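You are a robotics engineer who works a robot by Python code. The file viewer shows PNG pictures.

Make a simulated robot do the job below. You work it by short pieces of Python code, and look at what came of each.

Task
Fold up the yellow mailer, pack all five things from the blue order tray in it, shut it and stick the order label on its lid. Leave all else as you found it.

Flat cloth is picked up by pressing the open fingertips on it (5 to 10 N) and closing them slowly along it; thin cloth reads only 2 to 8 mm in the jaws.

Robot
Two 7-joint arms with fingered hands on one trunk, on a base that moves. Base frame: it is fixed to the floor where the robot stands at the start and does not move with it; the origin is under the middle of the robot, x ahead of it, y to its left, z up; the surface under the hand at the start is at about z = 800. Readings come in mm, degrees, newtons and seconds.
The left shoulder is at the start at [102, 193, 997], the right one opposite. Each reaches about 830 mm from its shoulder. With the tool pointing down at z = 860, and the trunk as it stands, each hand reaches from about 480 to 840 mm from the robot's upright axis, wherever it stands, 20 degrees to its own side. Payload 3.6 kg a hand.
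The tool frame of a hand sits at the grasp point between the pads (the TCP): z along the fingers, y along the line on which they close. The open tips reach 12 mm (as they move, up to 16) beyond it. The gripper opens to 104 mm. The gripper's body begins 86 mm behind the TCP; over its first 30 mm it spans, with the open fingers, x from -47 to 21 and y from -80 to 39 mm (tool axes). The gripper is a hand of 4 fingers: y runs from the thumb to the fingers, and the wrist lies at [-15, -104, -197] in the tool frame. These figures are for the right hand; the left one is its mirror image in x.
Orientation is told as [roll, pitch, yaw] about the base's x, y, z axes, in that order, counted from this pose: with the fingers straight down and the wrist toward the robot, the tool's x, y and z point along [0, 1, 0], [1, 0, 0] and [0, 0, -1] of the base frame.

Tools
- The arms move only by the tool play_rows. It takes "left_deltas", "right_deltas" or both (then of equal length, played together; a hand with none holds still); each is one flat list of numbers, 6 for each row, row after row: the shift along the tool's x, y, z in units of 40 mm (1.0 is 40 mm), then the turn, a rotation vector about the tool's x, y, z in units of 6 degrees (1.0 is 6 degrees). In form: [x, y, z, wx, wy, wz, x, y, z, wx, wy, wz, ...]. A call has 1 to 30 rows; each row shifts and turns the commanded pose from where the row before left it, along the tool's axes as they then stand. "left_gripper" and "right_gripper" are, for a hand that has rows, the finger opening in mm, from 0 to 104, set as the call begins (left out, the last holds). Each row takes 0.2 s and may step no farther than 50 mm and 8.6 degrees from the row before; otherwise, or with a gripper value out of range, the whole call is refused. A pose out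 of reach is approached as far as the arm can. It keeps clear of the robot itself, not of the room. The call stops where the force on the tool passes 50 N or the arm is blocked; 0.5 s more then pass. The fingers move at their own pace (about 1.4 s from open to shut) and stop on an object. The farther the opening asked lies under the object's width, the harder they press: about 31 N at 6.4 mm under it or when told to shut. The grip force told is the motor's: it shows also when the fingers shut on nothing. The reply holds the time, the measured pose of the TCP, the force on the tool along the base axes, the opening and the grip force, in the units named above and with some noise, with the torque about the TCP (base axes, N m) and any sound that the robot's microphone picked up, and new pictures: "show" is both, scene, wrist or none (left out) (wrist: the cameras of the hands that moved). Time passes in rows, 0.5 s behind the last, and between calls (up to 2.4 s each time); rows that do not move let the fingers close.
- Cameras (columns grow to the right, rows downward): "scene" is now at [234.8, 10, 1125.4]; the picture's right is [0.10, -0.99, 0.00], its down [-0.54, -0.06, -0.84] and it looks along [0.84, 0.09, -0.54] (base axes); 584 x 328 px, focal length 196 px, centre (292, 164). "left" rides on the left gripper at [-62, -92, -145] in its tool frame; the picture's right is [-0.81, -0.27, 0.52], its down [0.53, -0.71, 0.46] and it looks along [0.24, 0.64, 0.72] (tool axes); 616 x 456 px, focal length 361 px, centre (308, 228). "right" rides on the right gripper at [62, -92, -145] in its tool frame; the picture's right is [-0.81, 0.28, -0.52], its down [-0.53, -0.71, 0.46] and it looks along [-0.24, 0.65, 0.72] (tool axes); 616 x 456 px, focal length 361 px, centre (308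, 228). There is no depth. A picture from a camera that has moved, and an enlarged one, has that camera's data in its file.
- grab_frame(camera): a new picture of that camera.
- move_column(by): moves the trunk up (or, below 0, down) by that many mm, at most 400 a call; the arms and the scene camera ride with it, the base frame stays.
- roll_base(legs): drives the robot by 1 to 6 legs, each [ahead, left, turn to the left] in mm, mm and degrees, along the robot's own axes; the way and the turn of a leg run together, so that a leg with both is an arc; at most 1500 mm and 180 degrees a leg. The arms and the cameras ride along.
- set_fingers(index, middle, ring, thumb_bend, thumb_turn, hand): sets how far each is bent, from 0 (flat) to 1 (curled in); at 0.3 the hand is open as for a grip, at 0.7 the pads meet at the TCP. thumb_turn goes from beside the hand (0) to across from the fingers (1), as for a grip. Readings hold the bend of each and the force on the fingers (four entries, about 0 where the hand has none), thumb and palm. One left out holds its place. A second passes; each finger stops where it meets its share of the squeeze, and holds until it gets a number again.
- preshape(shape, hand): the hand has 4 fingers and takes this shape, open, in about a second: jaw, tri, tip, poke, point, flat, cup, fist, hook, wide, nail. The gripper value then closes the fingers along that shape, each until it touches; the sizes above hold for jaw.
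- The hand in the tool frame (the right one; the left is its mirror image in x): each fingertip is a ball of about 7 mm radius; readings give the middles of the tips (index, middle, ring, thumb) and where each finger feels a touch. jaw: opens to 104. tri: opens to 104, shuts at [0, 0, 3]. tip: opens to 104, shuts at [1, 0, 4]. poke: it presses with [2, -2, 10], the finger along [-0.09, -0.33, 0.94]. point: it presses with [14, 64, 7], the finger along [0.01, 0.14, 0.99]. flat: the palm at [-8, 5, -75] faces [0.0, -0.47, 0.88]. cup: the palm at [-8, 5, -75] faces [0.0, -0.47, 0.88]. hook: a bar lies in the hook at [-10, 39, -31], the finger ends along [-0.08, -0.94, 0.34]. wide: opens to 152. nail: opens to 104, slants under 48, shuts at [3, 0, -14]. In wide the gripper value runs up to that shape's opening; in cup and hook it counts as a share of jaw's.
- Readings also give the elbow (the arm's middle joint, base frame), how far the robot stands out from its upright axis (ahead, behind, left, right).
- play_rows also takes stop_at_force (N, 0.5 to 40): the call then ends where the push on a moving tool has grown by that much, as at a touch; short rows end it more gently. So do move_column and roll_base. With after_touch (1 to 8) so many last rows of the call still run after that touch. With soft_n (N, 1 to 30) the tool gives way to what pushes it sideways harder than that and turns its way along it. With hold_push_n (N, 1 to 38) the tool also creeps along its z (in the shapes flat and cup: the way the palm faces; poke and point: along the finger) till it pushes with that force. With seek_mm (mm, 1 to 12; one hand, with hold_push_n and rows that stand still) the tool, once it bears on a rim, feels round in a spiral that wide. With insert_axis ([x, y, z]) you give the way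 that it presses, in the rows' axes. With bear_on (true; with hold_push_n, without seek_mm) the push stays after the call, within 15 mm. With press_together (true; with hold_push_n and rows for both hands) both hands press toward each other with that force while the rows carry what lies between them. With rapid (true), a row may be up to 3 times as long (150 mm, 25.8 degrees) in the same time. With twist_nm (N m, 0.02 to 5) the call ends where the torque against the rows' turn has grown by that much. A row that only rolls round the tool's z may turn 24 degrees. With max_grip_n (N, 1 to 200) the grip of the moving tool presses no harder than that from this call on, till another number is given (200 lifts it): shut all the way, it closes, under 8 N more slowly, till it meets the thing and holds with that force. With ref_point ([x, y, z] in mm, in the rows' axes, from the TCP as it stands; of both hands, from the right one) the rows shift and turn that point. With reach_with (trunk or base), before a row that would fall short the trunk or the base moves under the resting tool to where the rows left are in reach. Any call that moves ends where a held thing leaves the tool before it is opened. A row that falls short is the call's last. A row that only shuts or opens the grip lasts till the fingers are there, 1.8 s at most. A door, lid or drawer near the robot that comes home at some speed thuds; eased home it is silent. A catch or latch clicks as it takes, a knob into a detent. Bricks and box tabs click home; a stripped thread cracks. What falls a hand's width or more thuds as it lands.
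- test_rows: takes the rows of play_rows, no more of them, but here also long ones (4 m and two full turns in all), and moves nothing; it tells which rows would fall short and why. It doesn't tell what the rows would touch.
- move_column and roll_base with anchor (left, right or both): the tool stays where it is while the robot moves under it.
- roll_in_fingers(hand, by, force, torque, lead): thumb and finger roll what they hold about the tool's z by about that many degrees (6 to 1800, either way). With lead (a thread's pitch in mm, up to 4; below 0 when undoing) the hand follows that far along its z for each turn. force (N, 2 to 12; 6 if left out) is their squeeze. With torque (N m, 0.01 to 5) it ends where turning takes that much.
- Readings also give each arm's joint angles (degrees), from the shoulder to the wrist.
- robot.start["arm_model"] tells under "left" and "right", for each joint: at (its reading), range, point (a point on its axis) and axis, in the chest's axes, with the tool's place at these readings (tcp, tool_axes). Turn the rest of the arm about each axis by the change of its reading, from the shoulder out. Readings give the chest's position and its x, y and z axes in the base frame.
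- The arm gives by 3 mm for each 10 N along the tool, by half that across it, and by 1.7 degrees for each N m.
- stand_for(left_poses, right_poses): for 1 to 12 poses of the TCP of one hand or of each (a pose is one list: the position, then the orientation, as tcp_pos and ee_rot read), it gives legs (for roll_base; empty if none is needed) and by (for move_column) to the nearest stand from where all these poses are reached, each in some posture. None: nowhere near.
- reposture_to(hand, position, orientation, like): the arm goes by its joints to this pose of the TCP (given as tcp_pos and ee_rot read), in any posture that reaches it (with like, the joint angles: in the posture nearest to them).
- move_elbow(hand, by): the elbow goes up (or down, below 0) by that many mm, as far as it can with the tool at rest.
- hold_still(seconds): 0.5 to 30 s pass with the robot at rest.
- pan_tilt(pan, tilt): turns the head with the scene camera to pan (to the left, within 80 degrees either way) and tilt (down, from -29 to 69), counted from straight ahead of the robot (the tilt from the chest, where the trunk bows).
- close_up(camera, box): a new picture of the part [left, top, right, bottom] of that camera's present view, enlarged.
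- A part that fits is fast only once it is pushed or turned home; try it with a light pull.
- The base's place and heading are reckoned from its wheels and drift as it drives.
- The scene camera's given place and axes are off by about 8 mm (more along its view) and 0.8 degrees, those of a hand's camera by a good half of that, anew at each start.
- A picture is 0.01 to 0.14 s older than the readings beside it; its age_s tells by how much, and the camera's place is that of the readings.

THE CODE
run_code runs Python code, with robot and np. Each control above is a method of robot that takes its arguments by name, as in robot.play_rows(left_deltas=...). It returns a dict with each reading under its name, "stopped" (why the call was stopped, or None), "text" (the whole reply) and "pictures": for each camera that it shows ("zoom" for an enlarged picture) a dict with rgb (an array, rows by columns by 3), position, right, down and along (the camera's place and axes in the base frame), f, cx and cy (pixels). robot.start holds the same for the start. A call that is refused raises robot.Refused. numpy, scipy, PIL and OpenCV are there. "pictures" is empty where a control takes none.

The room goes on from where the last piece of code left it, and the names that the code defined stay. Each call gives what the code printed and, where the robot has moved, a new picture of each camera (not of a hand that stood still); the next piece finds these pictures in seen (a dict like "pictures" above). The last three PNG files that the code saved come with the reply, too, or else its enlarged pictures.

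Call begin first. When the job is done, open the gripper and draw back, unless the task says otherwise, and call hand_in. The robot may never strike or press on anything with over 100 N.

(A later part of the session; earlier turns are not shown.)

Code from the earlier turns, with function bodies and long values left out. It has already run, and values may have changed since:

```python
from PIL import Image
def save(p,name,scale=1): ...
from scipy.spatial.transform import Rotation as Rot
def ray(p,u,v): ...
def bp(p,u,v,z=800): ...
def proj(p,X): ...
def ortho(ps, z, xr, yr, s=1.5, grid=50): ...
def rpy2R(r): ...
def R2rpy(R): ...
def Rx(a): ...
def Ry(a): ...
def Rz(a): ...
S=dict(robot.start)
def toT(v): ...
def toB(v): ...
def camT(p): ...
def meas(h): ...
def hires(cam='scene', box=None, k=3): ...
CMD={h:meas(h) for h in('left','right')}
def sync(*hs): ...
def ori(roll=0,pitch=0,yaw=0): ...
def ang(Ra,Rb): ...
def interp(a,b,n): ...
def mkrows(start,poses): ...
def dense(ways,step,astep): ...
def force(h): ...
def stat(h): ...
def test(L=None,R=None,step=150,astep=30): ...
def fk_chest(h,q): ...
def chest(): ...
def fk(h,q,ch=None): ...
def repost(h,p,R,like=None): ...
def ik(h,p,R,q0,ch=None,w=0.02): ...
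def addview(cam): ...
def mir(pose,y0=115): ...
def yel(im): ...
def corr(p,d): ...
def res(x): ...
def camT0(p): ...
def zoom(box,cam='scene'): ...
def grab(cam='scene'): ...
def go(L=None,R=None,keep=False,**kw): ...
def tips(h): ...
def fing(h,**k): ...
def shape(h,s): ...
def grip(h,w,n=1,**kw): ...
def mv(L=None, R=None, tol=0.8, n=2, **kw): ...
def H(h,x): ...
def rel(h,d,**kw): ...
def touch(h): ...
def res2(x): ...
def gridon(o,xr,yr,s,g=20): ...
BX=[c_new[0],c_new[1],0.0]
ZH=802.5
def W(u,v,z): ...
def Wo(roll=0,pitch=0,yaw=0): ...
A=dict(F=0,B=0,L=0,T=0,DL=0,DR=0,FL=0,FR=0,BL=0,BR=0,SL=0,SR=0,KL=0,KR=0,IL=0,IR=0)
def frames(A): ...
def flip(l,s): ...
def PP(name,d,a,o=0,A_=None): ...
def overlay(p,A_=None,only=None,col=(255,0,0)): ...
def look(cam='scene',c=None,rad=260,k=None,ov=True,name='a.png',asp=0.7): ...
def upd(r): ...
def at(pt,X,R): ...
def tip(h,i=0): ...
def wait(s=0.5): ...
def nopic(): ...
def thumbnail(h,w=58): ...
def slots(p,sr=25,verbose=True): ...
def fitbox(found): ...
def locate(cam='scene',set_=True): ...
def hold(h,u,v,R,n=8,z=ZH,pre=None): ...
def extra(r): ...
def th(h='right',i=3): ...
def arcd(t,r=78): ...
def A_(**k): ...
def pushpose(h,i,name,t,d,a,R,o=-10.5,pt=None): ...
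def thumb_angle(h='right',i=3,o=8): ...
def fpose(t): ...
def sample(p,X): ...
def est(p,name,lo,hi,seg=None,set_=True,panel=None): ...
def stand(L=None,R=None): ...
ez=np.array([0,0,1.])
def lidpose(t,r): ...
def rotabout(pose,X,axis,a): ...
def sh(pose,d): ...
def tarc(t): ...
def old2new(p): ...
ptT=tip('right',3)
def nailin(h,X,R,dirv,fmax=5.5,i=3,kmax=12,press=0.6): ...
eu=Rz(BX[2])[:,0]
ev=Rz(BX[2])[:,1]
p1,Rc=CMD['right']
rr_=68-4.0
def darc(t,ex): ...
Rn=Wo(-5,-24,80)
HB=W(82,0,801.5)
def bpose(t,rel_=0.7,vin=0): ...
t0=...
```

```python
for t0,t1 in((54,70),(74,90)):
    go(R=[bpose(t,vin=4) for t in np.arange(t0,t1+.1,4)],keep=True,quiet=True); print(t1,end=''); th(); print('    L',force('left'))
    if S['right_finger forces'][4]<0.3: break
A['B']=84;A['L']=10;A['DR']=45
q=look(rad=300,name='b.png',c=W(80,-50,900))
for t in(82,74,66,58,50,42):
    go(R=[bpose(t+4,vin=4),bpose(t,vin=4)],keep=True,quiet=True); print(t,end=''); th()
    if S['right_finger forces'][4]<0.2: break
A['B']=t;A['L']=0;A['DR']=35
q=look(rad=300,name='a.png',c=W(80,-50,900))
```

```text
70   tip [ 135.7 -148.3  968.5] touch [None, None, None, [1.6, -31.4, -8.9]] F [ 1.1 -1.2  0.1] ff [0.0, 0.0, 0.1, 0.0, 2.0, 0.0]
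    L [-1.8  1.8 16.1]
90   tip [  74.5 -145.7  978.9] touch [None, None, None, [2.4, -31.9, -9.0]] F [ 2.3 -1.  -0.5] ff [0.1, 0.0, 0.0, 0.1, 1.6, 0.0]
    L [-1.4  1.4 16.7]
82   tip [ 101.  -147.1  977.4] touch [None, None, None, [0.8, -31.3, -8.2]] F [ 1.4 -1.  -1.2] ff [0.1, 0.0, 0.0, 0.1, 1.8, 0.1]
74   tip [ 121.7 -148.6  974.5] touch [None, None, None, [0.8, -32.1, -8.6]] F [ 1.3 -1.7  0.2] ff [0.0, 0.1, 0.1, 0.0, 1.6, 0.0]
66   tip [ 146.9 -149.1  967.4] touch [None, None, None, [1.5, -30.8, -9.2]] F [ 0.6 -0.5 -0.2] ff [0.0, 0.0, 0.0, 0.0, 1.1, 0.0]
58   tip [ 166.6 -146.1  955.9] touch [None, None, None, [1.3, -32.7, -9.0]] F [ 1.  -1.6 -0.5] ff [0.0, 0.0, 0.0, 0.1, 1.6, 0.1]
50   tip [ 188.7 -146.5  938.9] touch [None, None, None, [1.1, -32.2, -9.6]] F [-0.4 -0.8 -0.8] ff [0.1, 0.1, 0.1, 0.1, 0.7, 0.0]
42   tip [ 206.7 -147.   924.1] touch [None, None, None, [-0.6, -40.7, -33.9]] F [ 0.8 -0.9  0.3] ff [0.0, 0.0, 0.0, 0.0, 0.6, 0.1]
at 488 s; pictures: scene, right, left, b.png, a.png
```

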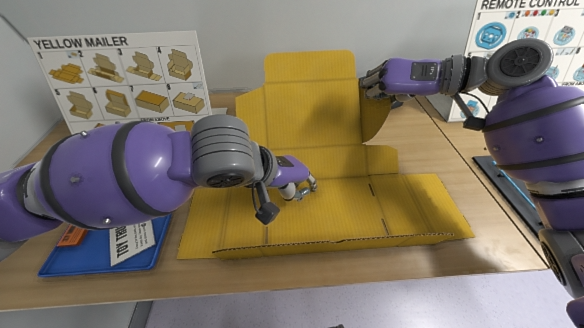

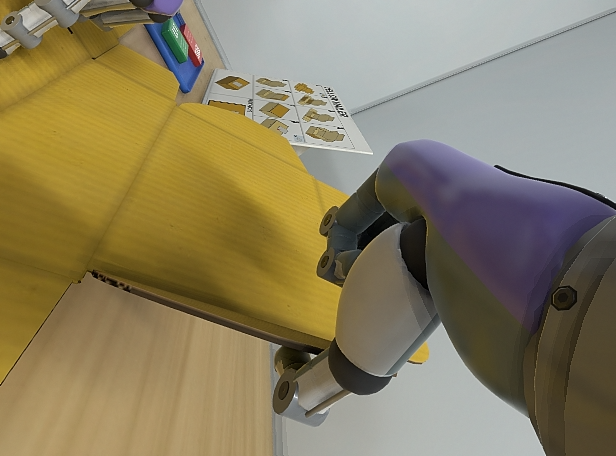

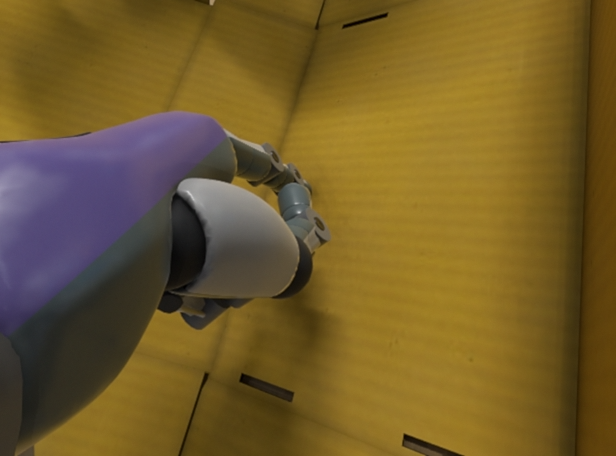

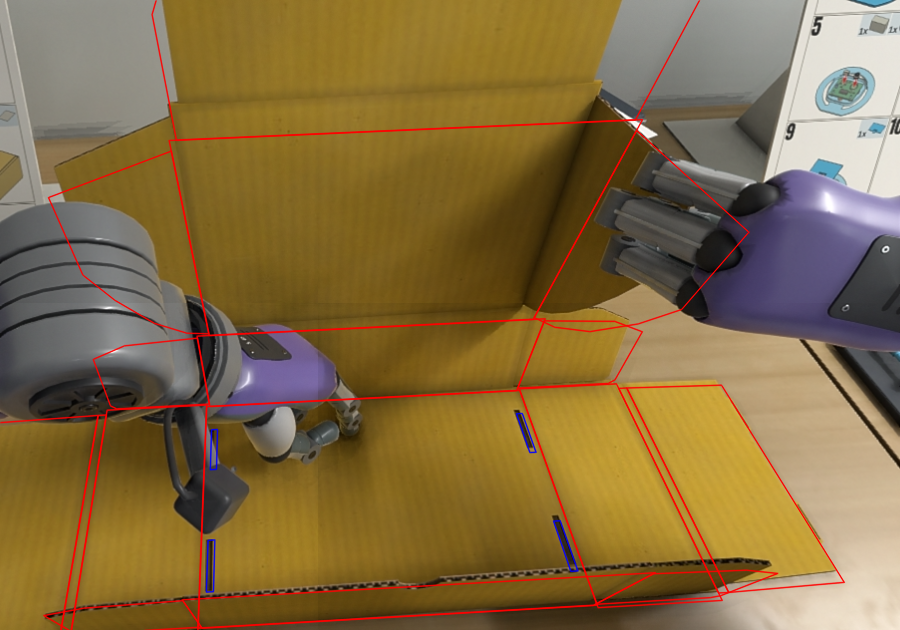

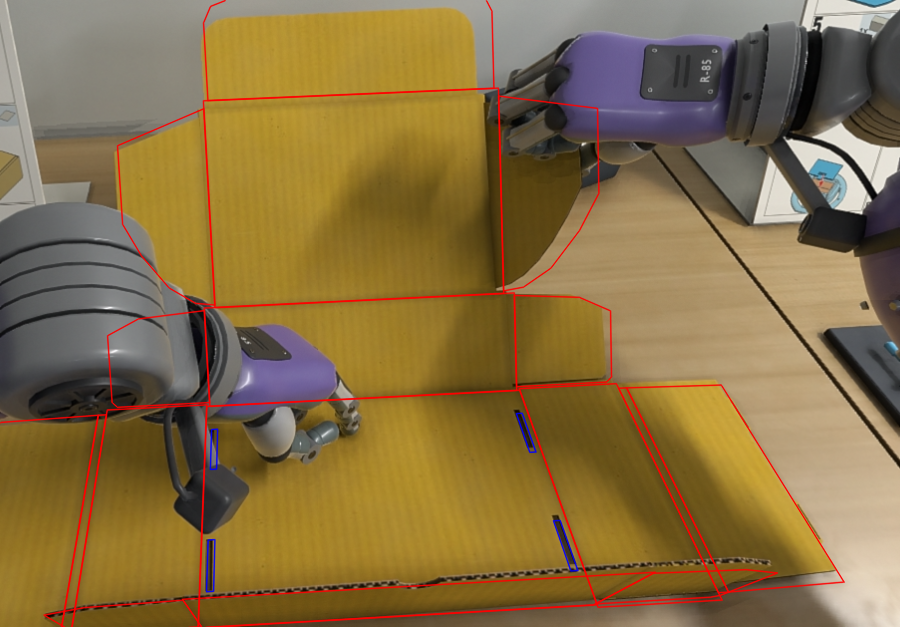

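```python
p,R=meas('right')
go(R=[(p+[0,-45,-4],R),(p+[-60,-70,20],R)],step=8,quiet=True)
rel('left',[0,0,100],quiet=True); mv(L=([660,330,930],ori(0,8,-45)),n=0)
mv(R=([760,-90,990],ori(0,-35,70)),n=0)
r=upd(robot.roll_base(legs=[[-100,-10,-8]],anchor='both')); print(extra(r),S['robot x, y, heading'],chest()[0]); sync()
upd(robot.pan_tilt(pan=-6,tilt=42))
def relocate(sr=20,rear=True):
    q=look('scene',c=W(0,0,800),rad=200,ov=False); f=[x for x in slots(q,sr=sr) if x[0][0]>0 or not rear]
    if f: BX[:]=fitbox(f)
    global eu,ev; eu=Rz(BX[2])[:,0]; ev=Rz(BX[2])[:,1]
    print(np.round(BX,1)); return q
relocate()
A.update(B=38,L=0,DR=25)
q=look(rad=330,name='a.png',c=W(80,0,880)); est(q,'F',60,110)
```

```text
!! short ['left']
  !! short ['left']
L p[655.8 329.2 925.2] rpy[ -0.2   7.9 -45.1] err[-4.2 -0.8 -4.8] 0.2d F[-0.8 -0.4 -0.3] w0.0 ff[0.1, 0.0, 0.0, 0.0, 0.0, 0.1]
R p[759.  -90.7 990.9] rpy[  0.7 -35.2  69.6] err[-1.  -0.7  0.9] 0.6d F[-0.4  0.1 -0.1] w38.8 ff[0.0, 0.0, 0.0, 0.0, 0.0, 0.1]
 [201.3, 110.0, -10.6] [ 235.1  153.2 1116.8]
1 1 0.91 [0.5 1. ]
1 -1 0.92 [ 3.8 -0.8]
-1 1 0.59 [1.5 0. ]
-1 -1 0.54 [ 5.2 -1.8]
[644.5 119.6   0.7]
F 87.5 contrast -45
at 499 s; pictures: scene, right, left, a.png
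```

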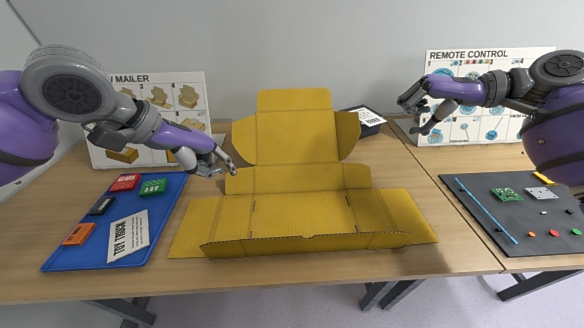

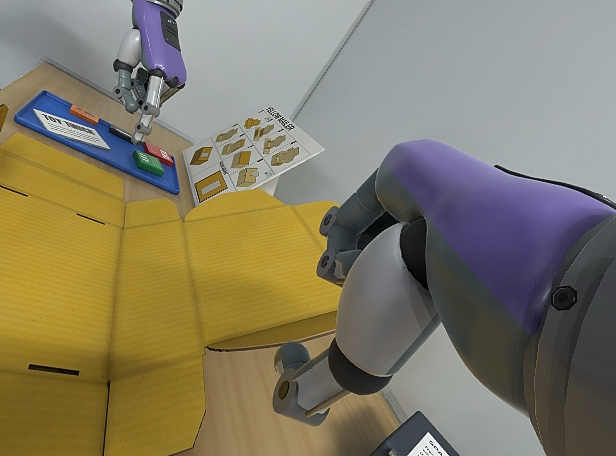

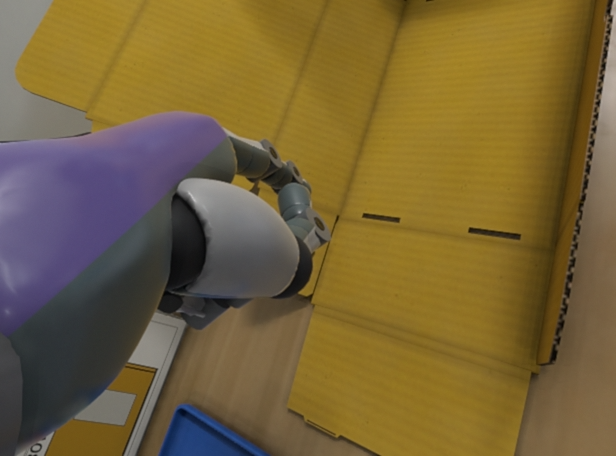

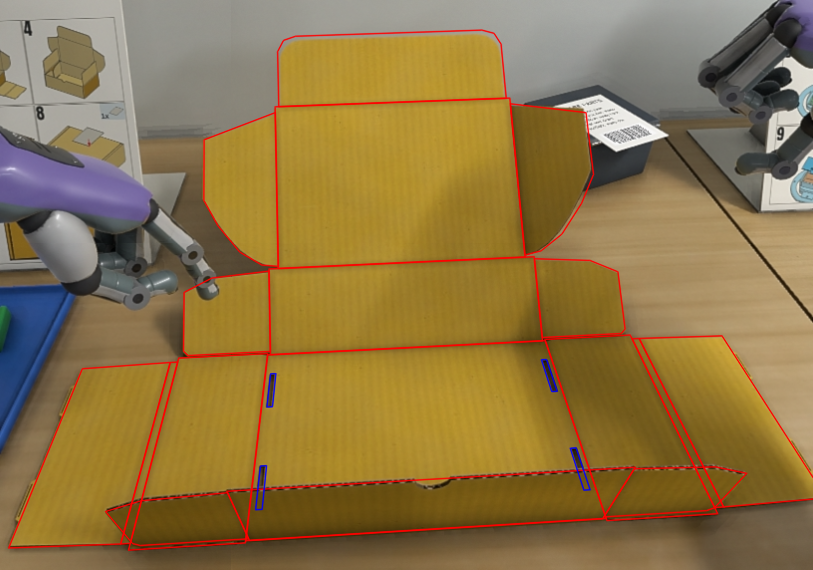

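```python
shape('left','flat'); wait(1); print(S['left_fingertips'])
def holdflat(h,u,v,R,n=10,pre=None):
    pt_=tip(h,1)
    mv(**H(h,([at(pt_,pre,R)] if pre is not None else [])+[at(pt_,W(u,v,825),R)]),n=1)
    rel(h,[0,0,-22],step=2,stop_at_force=3,quiet=True)
    sync(h)
    for k in range(6):
        f=force(h)[2]
        if f>n-1: break
        p,R_=CMD[h]; go(**H(h,(p-ez*min(4,(n-f)*0.8),R_)),keep=True,quiet=True)
    print(stat(h),tips(h)[1])
holdflat('left',-15,75,Wo(0,4,-80),n=11,pre=W(-15,110,900))
fing('right',index=0.05,middle=0.05,ring=0.05); wait(1.5); print(S['right_fingertips'])
ptT=tip('right',3)
def tpose(t,v=-96,d=265):
    X=W(82+d*np.cos(np.radians(t))+10*np.sin(np.radians(t)),v,ZH+d*np.sin(np.radians(t))-10*np.cos(np.radians(t)))
    return at(ptT,X,Wo(0,-42,65+np.clip((t-40)/100,0,1)*22))
print(test(R=[tpose(30,-150),tpose(30)]+[tpose(t) for t in range(40,151,10)]))
q=look(rad=330,name='a.png',c=W(80,0,880))
```

```text
[[-11.8, 95.8, -24.6], [10.8, 105.8, -19.8], [33.2, 97.7, -23.9], [-39.8, 57.4, -47.2]]
L p[597.6 297.2 812.8] rpy[ -0.1   4.  -79.4] err[-0.5 -0.2  0.2] 0.1d F[ 0.3 -0.3 -0.3] w95.8 ff[0.1, 0.0, 0.1, 0.0, 0.1, 0.1]
  >> stopped in row 11 (left hand): FORCE
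L p[601.2 296.1 789.4] rpy[  0.5   1.9 -79.2] err[ 2.8 -1.5  5.7] 1.4d F[-1.   3.5 10.2] w95.8 ff[0.1, 10.0, 0.0, 0.0, 0.0, 0.1] [631.7 191.3 807.7]
[[9.2, 68.6, -9.4], [-10.7, 73.4, -4.7], [-29.2, 65.9, -9.0], [-0.1, -36.0, -7.3]]
right hand would fall short: row 2, 3, 4 (row 2: the arm is stretched; short by 92.0 mm and 3.0 degrees; another posture of the arm reaches the last pose; with reach_with the robot looks for a place from which the rows are in reach)
right fingertips at the last pose, as now bent (base frame): [[507.0, -9.0, 1015.0], [528.0, -6.0, 1017.0], [543.0, -20.0, 1014.0], [496.0, -86.0, 944.0]]
at 511 s; pictures: scene, right, left, a.png
```

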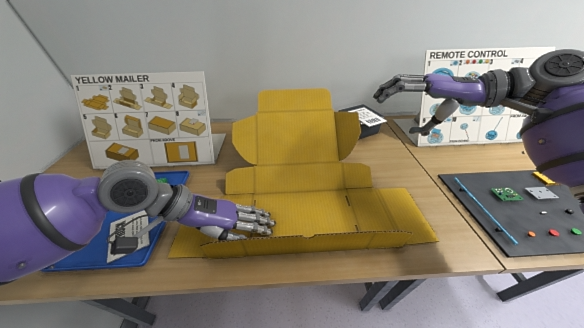

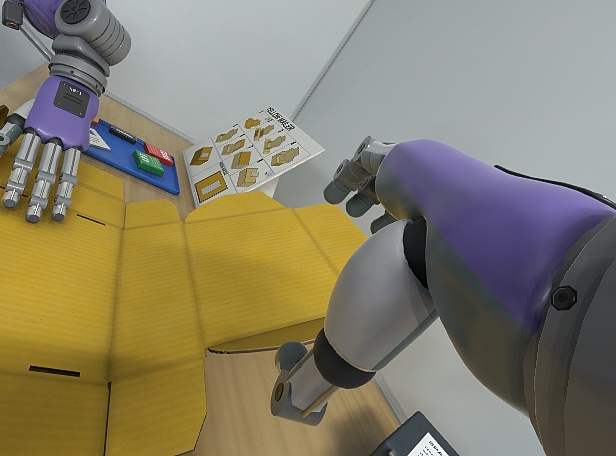

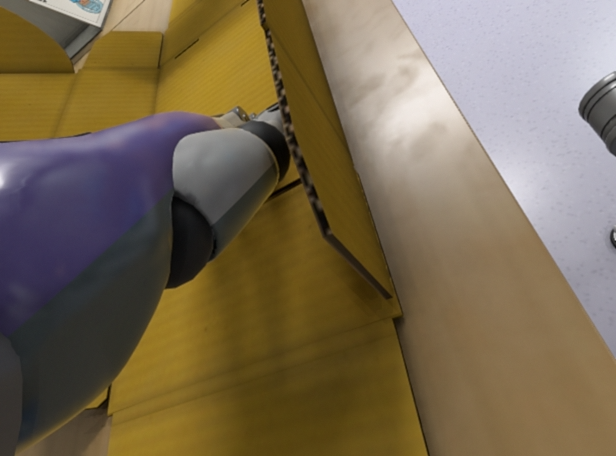

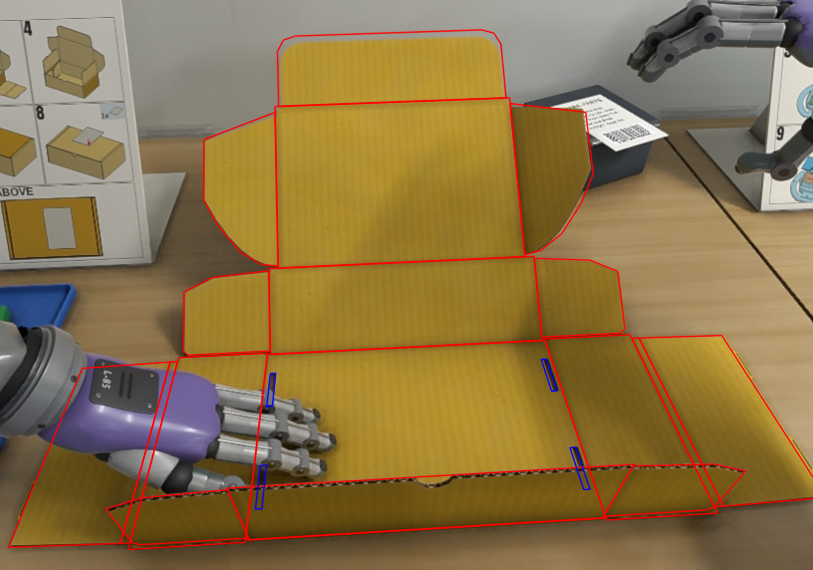

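```python
def tpose(t,v=-96,d=262):
    X=W(82+d*np.cos(np.radians(t))+10*np.sin(np.radians(t)),v,ZH+d*np.sin(np.radians(t))-10*np.cos(np.radians(t)))
    return at(ptT,X,Wo(0,-42,55+np.clip((t-40)/100,0,1)*35))
Rs=[tpose(33,-135),tpose(33),tpose(60),tpose(90),tpose(120),tpose(148)]
stand([meas('left')],Rs)
c,C=chest()
for dx,dy,dz in((70,0,0),(90,0,0),(80,30,0),(100,30,0),(70,0,-50),(90,40,40)):
    ch=(c+[dx,dy,dz],C)
    print(dx,dy,dz,[ (np.round(x[0]),round(x[1],1)) for x in [ik('left',*meas('left'),S['left_joint angles'],ch)]+[ik('right',*w,S['right_joint angles'],ch) for w in Rs[1::2]]])
nopic()
```

```text
legs: [[225.0, 75.0, 0.0]]
by: 100.0
70 0 0 [(array([ 85.,  68., -73., 130.,  82., -52., -26.]), np.float64(0.0)), (array([ 88.,  24., -22.,  59.,  96., -56., -59.]), np.float64(0.0)), (array([ 77.,  44., -13., 110., 108., -66., -29.]), np.float64(0.0)), (array([ 25.,  36.,  20., 142., 121., -81., -43.]), np.float64(7.3))]
90 0 0 [(array([ 84.,  71., -74., 134.,  80., -50., -23.]), np.float64(0.0)), (array([ 84.,  26., -22.,  68.,  94., -55., -54.]), np.float64(0.0)), (array([ 74.,  46., -11., 114., 108., -65., -26.]), np.float64(0.0)), (array([ 22.,  35.,  22., 142., 124., -83., -45.]), np.float64(18.2))]
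80 30 0 [(array([ 84.,  64., -73., 133.,  75., -54., -17.]), np.float64(0.0)), (array([ 86.,  27., -20.,  61.,  98., -58., -59.]), np.float64(0.0)), (array([ 73.,  48.,  -9., 110., 113., -68., -31.]), np.float64(0.0)), (array([ 22.,  31.,  30., 142., 124., -89., -42.]), np.float64(2.1))]
100 30 0 [(array([ 82.,  66., -73., 137.,  72., -53., -14.]), np.float64(0.0)), (array([ 82.,  29., -20.,  69.,  97., -57., -55.]), np.float64(0.0)), (array([ 70.,  50.,  -6., 114., 114., -66., -30.]), np.float64(0.0)), (array([ 20.,  30.,  32., 142., 127., -92., -43.]), np.float64(12.4))]
70 0 -50 [(array([ 91.,  70., -69., 134.,  89., -57., -23.]), np.float64(0.0)), (array([ 92.,  25., -23.,  61.,  94., -58., -52.]), np.float64(0.0)), (array([ 86.,  44., -14., 107., 108., -69., -23.]), np.float64(0.0)), (array([ 35.,  42.,  20., 142., 126., -78., -33.]), np.float64(12.6))]
90 40 40 [(array([ 78.,  61., -75., 131.,  67., -50., -16.]), np.float64(0.0)), (array([ 81.,  27., -19.,  61., 100., -58., -64.]), np.float64(0.0)), (array([ 64.,  49.,  -4., 112., 114., -67., -37.]), np.float64(0.0)), (array([ 14.,  27.,  32., 140., 122., -94., -51.]), np.float64(0.0))]
at 511 s; pictures: scene, a.png
```

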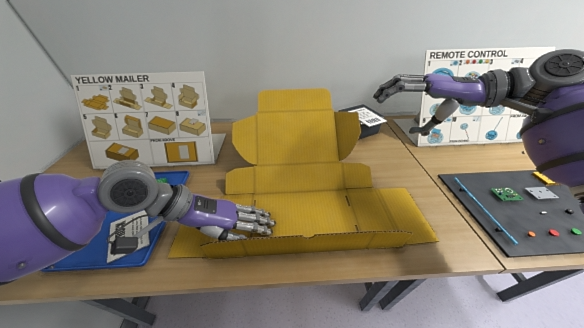

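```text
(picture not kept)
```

```python
r=upd(robot.roll_base(legs=[[55,28,0]],anchor='both')); print(extra(r),S['robot x, y, heading'],chest()[0]); sync()
print(stat('left'))
R55=tpose(33)[1]
way=[at(ptT,[800,-150,1030],R55),at(ptT,[945,-90,1010],R55),tpose(32,-165),tpose(32,-125)]
print(test(R=way+[tpose(32)]+[tpose(t) for t in range(40,151,10)]))
mv(R=way,n=1,step=25); th()
q=look(rad=330,name='a.png',c=W(80,0,880))
```

```text
[257.1, 131.1, -10.5] [ 287.4  181.  1115.9]
L p[599.6 295.1 789.8] rpy[  0.6   1.3 -79.1] err[0. 0. 0.] 0.0d F[ 0.6  0.1 13.5] w95.8 ff[0.0, 12.5, 0.0, 0.1, 0.0, 0.0]
every row is in reach
right fingertips at the last pose, as now bent (base frame): [[507.0, 3.0, 1034.0], [529.0, 8.0, 1037.0], [548.0, -5.0, 1035.0], [499.0, -85.0, 940.0]]
R p[972.   26.  951.4] rpy[ -0.1 -41.8  56.1] err[-1.3  1.4 -0.1] 0.4d F[ 0.  -0.2  1. ] w114.2 ff[0.0, 0.1, 0.1, 0.0, 0.1, 0.0]
   tip [ 308.3 -123.8  932.8] touch None F [ 0.  -0.2  1. ] ff [0.0, 0.1, 0.1, 0.0, 0.1, 0.0]
at 518 s; pictures: scene, right, a.png
```

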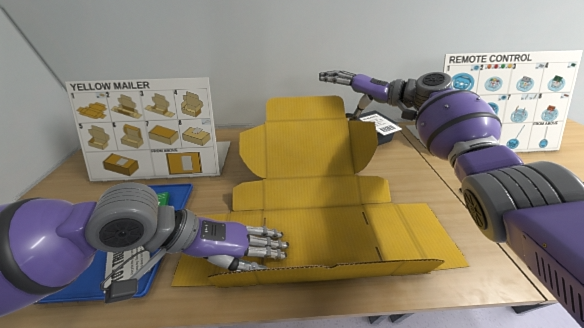

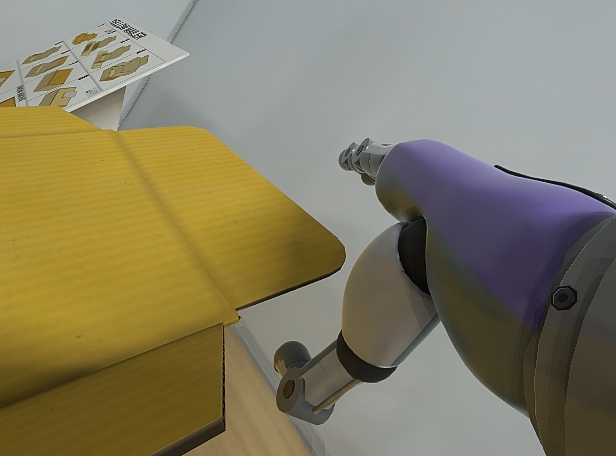

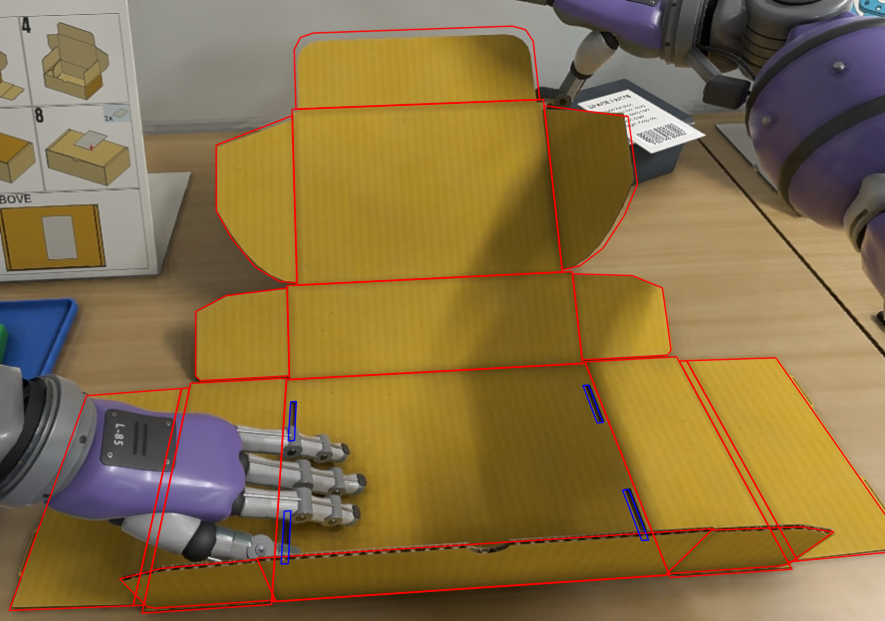

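```python
go(R=tpose(32,-93),step=8,quiet=True); th()
sync('right')
for t0,t1 in((35,53),(57,85),(89,121)):
    go(R=[tpose(t,-93) for t in np.arange(t0,t1+.1,3 if t0==35 else 4)],keep=True,quiet=True); print(t1,end=''); th(); print('    L',force('left'))
    if S['right_finger forces'][4]<0.2: break
A.update(B=112,L=12)
q=look('left',c=W(60,150,850),rad=200,name='b.png')
q=look(rad=330,name='a.png',c=W(40,0,880))
```

```text
tip [308.8 -93.3 934.2] touch None F [ 1.  -0.8  0. ] ff [0.0, 0.0, 0.0, 0.1, 0.0, 0.0]
53   tip [ 245.9  -92.6 1005.5] touch [None, None, None, [3.2, -47.0, -22.1]] F [ 0.1 -0.2 -0.4] ff [0.0, 0.0, 0.0, 0.1, 0.4, 0.0]
    L [ 0.1 -0.4  1.8]
85   tip [ 113.6  -94.9 1061.1] touch [None, None, None, [3.3, -50.8, -19.1]] F [ 1.3 -0.  -1.2] ff [0.1, 0.0, 0.1, 0.1, 1.2, 0.0]
    L [-1.5  0.2  3.2]
121   tip [ -45.4  -93.1 1028.8] touch [None, None, None, [5.4, -36.3, 1.1]] F [ 0.  -0.1  1.2] ff [0.0, 0.0, 0.1, 0.0, 0.8, 0.0]
    L [-0.5  0.2  2.8]
at 526 s; pictures: scene, right, b.png, a.png
```

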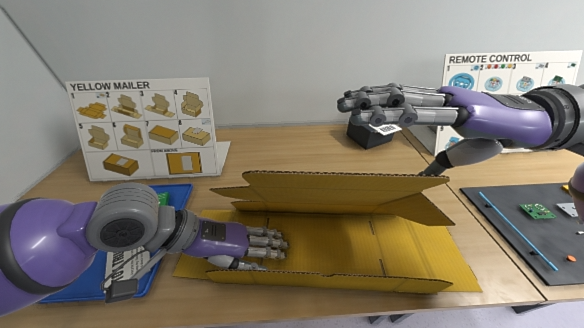

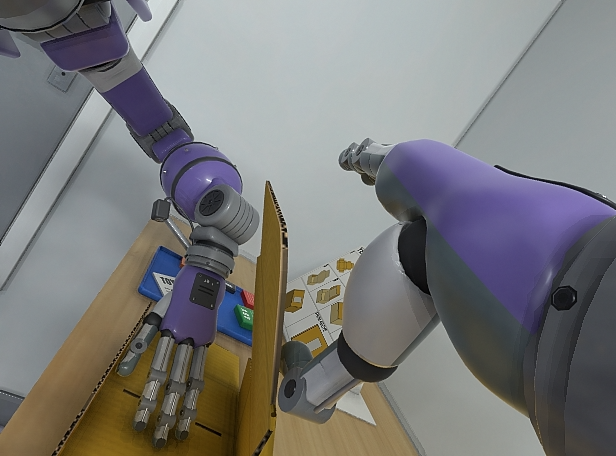

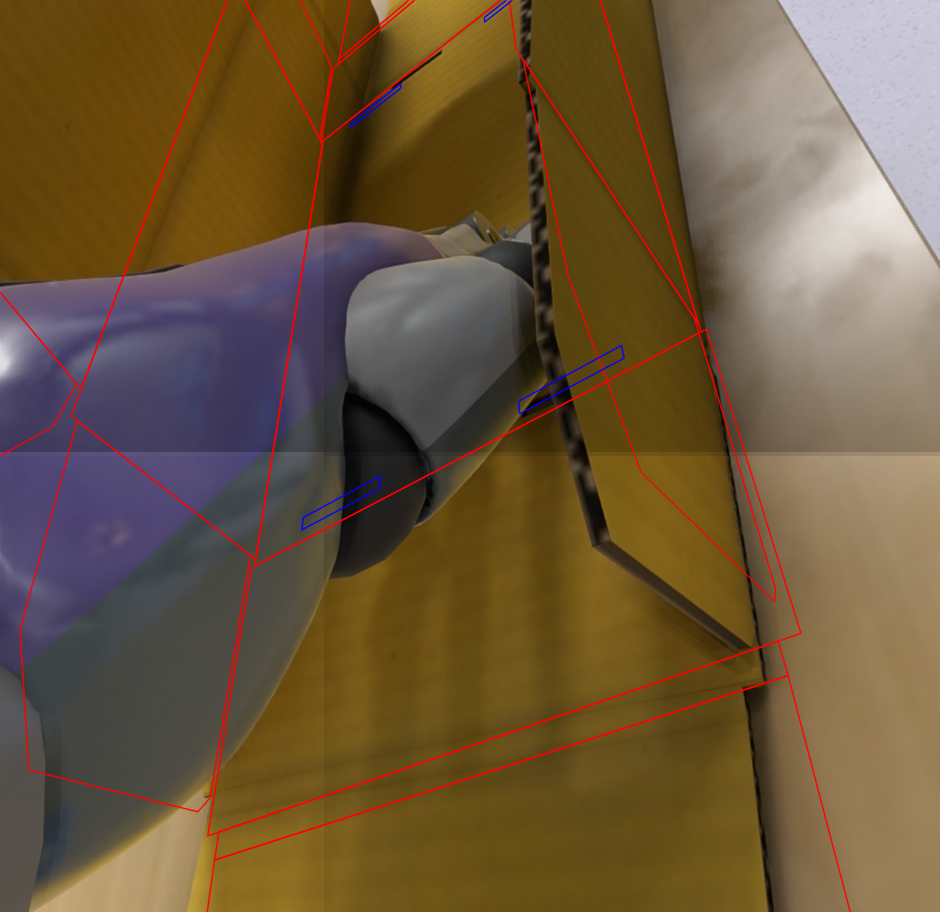

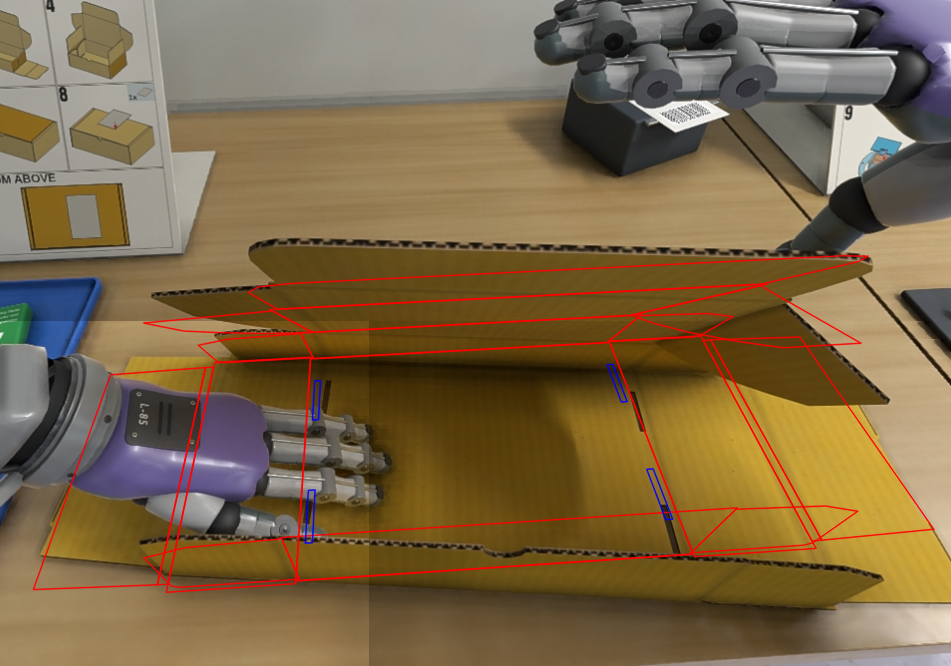

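```python
def repress(h,n):
    sync(h)
    for k in range(6):
        f=force(h)[2]
        if f>n-1: break
        p,R_=CMD[h]; go(**H(h,(p-ez*min(4,(n-f)*0.8),R_)),keep=True,quiet=True)
    print(stat(h))
repress('left',11)
BXo=list(BX); BX[:]=[BX[0]-12,BX[1]-5,-6]
q=look('scene',c=W(0,0,800),rad=200,ov=False); f=slots(q,sr=20); 
BX[:]=fitbox([x for x in f if x[0][0]>0]); print(BX); eu=Rz(BX[2])[:,0]; ev=Rz(BX[2])[:,1]
th()
A.update(B=108,L=12)
q=look(rad=330,name='a.png',c=W(40,0,880))
q=look('right',c=W(20,0,900),rad=300,name='b.png')
```

```text
L p[602.6 292.5 781.8] rpy[  1.2  -1.4 -79.2] err[ 3.2 -1.5  3.3] 2.4d F[-2.3  4.6 12.9] w95.8 ff[0.7, 11.6, 0.3, 0.0, 0.0, 0.1]
1 1 0.48 [-1.   2.8]
1 -1 0.94 [0.5 1. ]
-1 1 0.35 [-1.  2.]
-1 -1 0.82 [0.8 0.2]
[np.float64(633.0372517397325), np.float64(115.56807707424862), -6]
   tip [ -23.3  -92.4 1028.9] touch [None, None, None, [5.6, -36.3, 0.6]] F [ 0.6 -0.2  1.2] ff [0.0, 0.1, 0.0, 0.1, 0.8, 0.0]
at 529 s; pictures: scene, left, a.png, b.png
```

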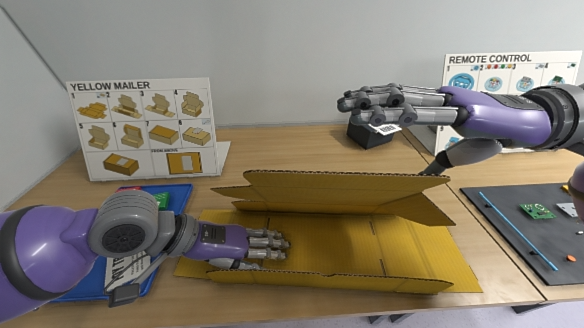

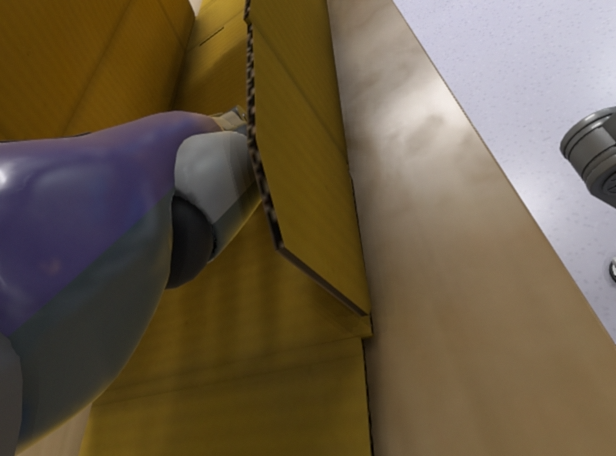

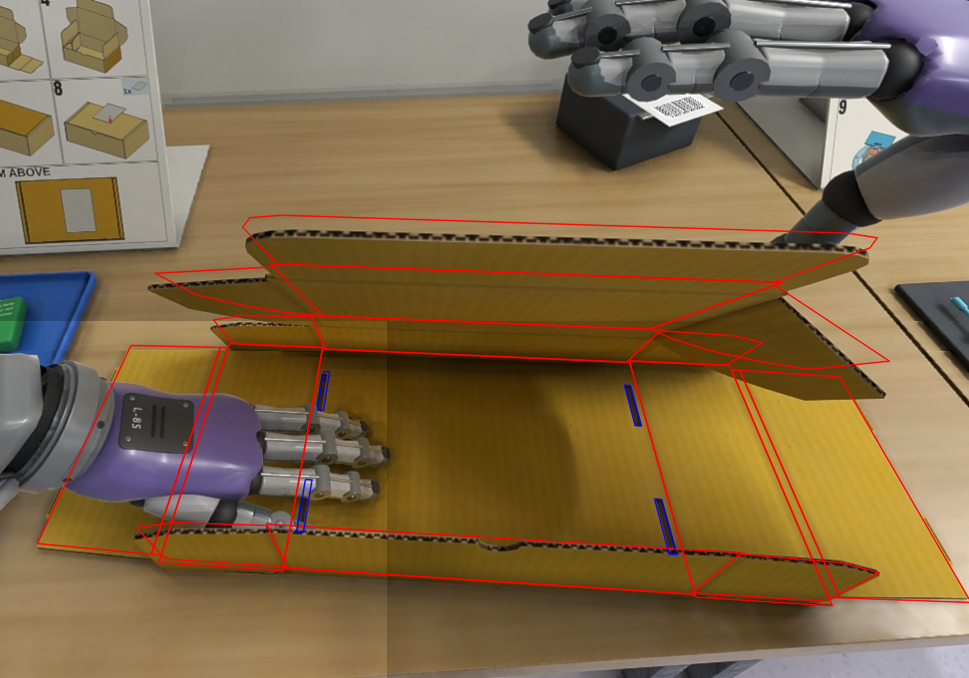

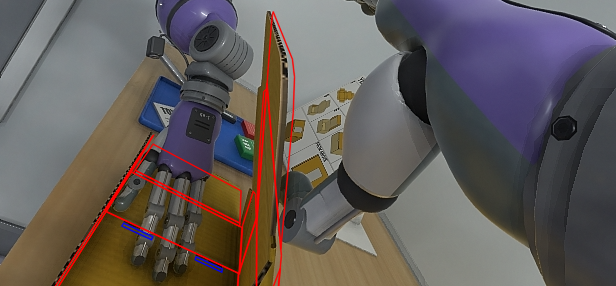

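```python
ev_=ev
def tpose(t,v=-90,d=258):
    X=W(82+d*np.cos(np.radians(t))+10*np.sin(np.radians(t)),v,ZH+d*np.sin(np.radians(t))-10*np.cos(np.radians(t)))
    return at(ptT,X,ori(0,-40,84+np.clip((t-117)/25,0,1)*4))
sync('right')
go(R=[tpose(t) for t in np.arange(119,142.1,3.8)],keep=True,quiet=True); th(); print('    L',force('left'),S['left_finger forces'])
wait(3); th()
A.update(B=134,L=10)
q=look('right',c=W(20,0,900),rad=400,name='b.png')
q=look(rad=330,name='a.png',c=W(0,0,880))
```

```text
tip [-114.5  -93.5  970.1] touch [None, None, None, [4.5, -43.1, -2.9]] F [ 0.3 -0.1  1.5] ff [0.1, 0.0, 0.0, 0.0, 1.0, 0.0]
    L [-1.4  2.9 13.9] [0.1, 13.8, 0.0, 0.0, 0.0, 0.5]
   tip [-114.   -93.7  970.4] touch [None, None, None, [4.2, -42.3, -3.2]] F [0.1 0.6 1. ] ff [0.0, 0.0, 0.1, 0.1, 0.8, 0.0]
at 534 s; pictures: scene, right, b.png, a.png
```

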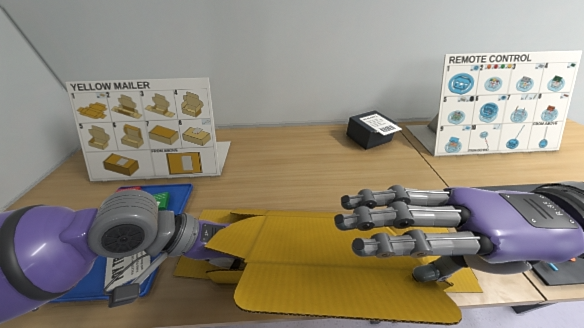

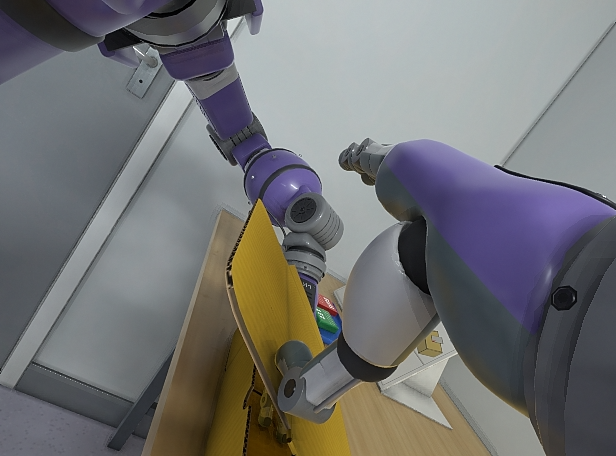

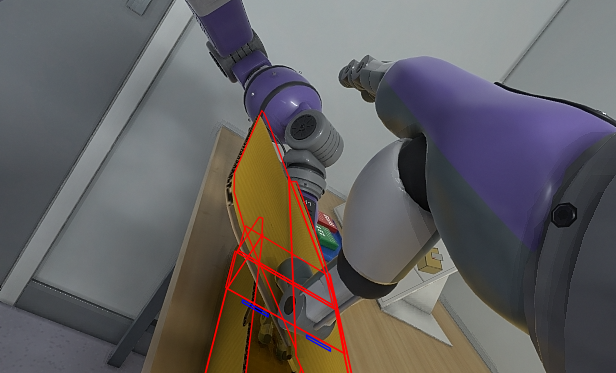

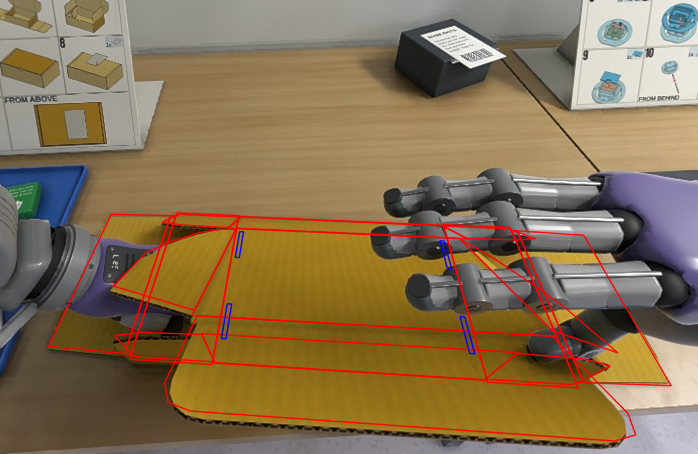

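```python
def tpose(t,v=-90,d=258):
    X=W(82+d*np.cos(np.radians(t))+10*np.sin(np.radians(t)),v,ZH+d*np.sin(np.radians(t))-10*np.cos(np.radians(t)))
    return at(ptT,X,ori(0,-40,84+np.clip((t-117)/25,0,1)*4))
go(R=[tpose(t) for t in np.arange(138,113,-4)],keep=True,quiet=True); th()
for t in(106,98,90,82,74):
    go(R=[tpose(t+4),tpose(t)],keep=True,quiet=True); print(t,end=''); th()
go(R=[tpose(74,-160),(tpose(74,-160)[0]+[-90,-80,-20],ori(0,-35,70))],quiet=True,step=20)
A.update(B=92,L=0)
q=look('right',c=W(40,0,900),rad=400,name='b.png')
q=look(rad=330,name='a.png',c=W(40,0,900))
```

```text
tip [ -12.9  -93.3 1040.7] touch None F [ 0.6 -0.3  0.4] ff [0.1, 0.0, 0.0, 0.0, 0.2, 0.0]
106   tip [  20.8  -92.5 1050.2] touch None F [ 1.1  0.  -0.2] ff [0.0, 0.0, 0.0, 0.1, 0.0, 0.1]
98   tip [  55.4  -92.8 1055.6] touch None F [0.5 0.6 0.8] ff [0.1, 0.0, 0.0, 0.0, 0.0, 0.1]
90   tip [  92.5  -91.  1059.3] touch None F [-0.4  0.5  0.5] ff [0.1, 0.1, 0.0, 0.0, 0.0, 0.0]
82   tip [ 129.1  -91.9 1054. ] touch None F [-1.3  0.4 -0.1] ff [0.0, 0.1, 0.0, 0.1, 0.0, 0.0]
74   tip [ 164.7  -90.6 1046.3] touch None F [ 0.4 -0.7  0. ] ff [0.0, 0.0, 0.0, 0.0, 0.0, 0.0]
at 542 s; pictures: scene, right, b.png, a.png
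```

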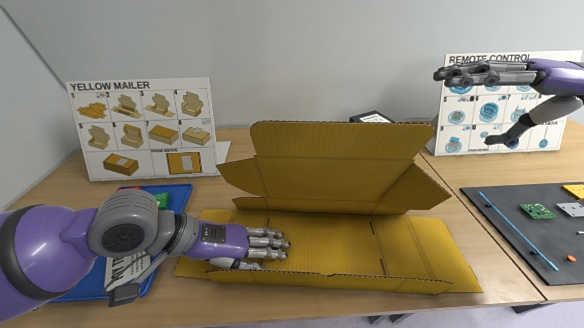

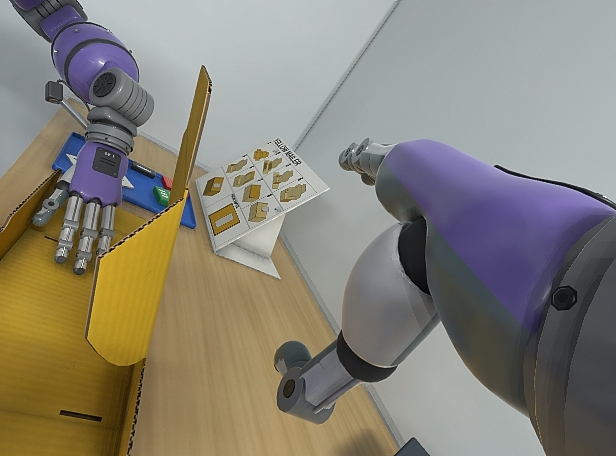

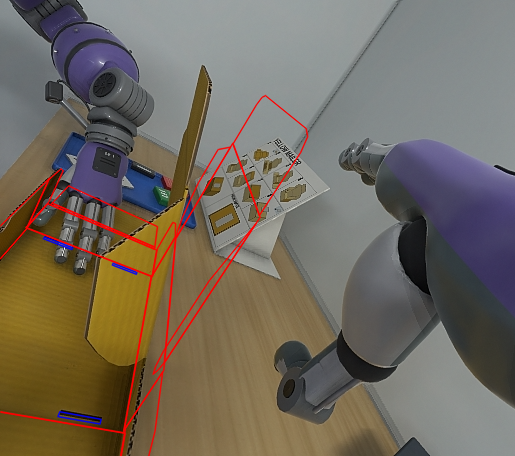

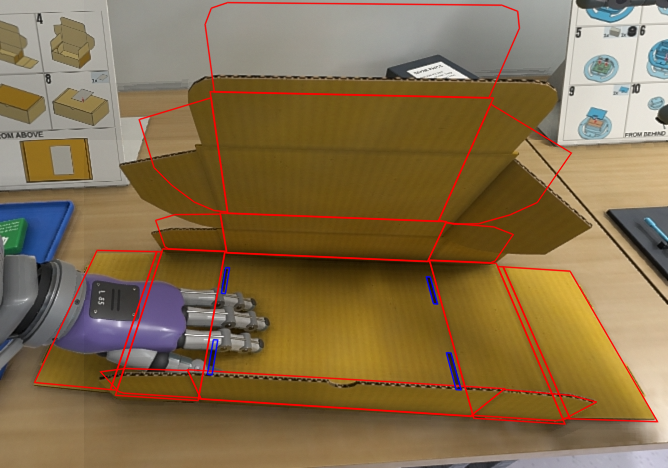

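```python
def estB(q):
    est(q,'B',70,125,seg=((5,-75.5),(50,-72)),panel='BL')
    est(q,'L',-40,25,seg=((74,-90),(74,90)),panel='T')
for i in range(3):
    q=look(rad=330,name='a.png',c=W(40,0,930),asp=0.8); A['B']=108; estB(q); est(q,'F',60,110)
    if i<2: wait(12)
Image.fromarray(overlay(q)).save('a.png'); print(stat('left'))
```

```text
B 107.5 contrast -42
L -4.5 contrast -20
F 73.5 contrast -37
B 107.5 contrast -42
L -4.5 contrast -19
F 73.5 contrast -36
B 107.5 contrast -41
L -4.5 contrast -18
F 73.5 contrast -36
L p[602.7 291.1 784.5] rpy[  1.3  -1.8 -79.3] err[ 3.3 -2.9  6. ] 2.8d F[ 0.  -0.2 14.7] w95.8 ff[0.0, 14.1, 0.0, 0.0, 0.0, 0.0]
at 566 s; pictures: scene, a.png
```

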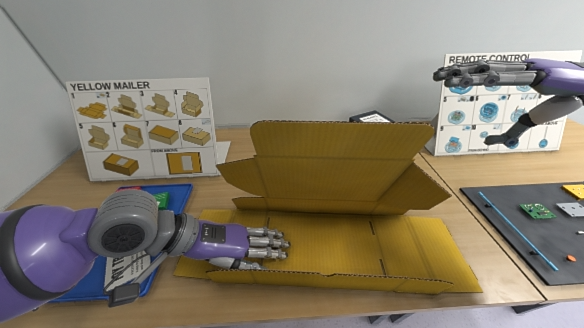

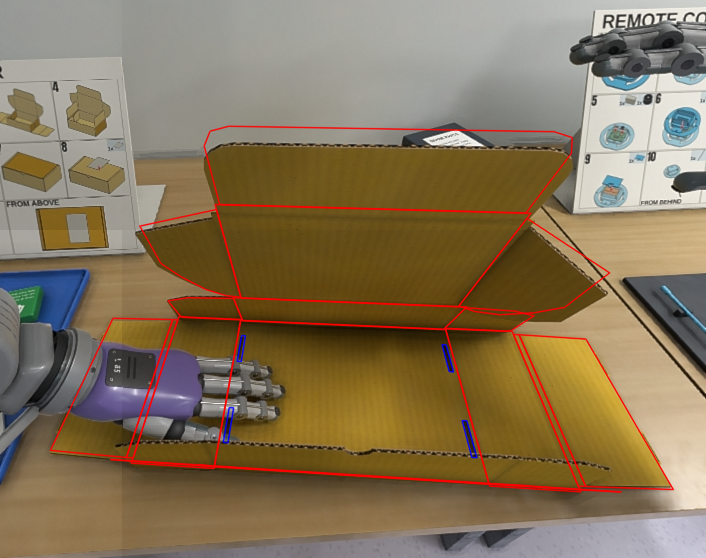

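```python
A.update(F=87.5,L=0)
def tposeb(t,v=-90,d=272):
    X=W(82+d*np.cos(np.radians(t))-8*np.sin(np.radians(t)),v,ZH+d*np.sin(np.radians(t))+8*np.cos(np.radians(t)))
    return at(ptT,X,ori(0,-42,72+np.clip((t-70)/45,0,1)*12))
mv(R=[tposeb(116,-215),tposeb(116,-150)],n=0); go(R=tposeb(116),step=12,quiet=True); th()
sync('right')
go(R=[tposeb(t) for t in np.arange(112,75,-4)],keep=True,quiet=True); th()
go(R=[tposeb(t) for t in np.arange(80,109,4)],keep=True,quiet=True); th()
q=look(rad=330,name='a.png',c=W(40,0,930),asp=0.8); est(q,'B',70,115,seg=((5,-75.5),(50,-72)),panel='BL'); Image.fromarray(overlay(q)).save('a.png')
```

```text
R p[ 577.5    3.4 1060.2] rpy[  0.1 -41.9  84.2] err[ 1.1  0.9 -1.9] 0.3d F[-0.2 -0.4  0. ] w114.2 ff[0.0, 0.0, 0.0, 0.0, 0.0, 0.1]
   tip [ -44.9  -91.4 1041.7] touch None F [-0.1  0.5 -1.4] ff [0.0, 0.0, 0.0, 0.1, 0.0, 0.0]
  !! short ['right']
   tip [ 139.2  -85.8 1070.1] touch None F [ 0.2 -0.3  0.2] ff [0.1, 0.0, 0.0, 0.0, 0.3, 0.0]
   tip [  -7.2  -92.3 1056.3] touch None F [-0.4 -0.1 -0.8] ff [0.0, 0.0, 0.0, 0.0, 0.0, 0.0]
B 91.5 contrast -69
at 575 s; pictures: scene, right, a.png
```

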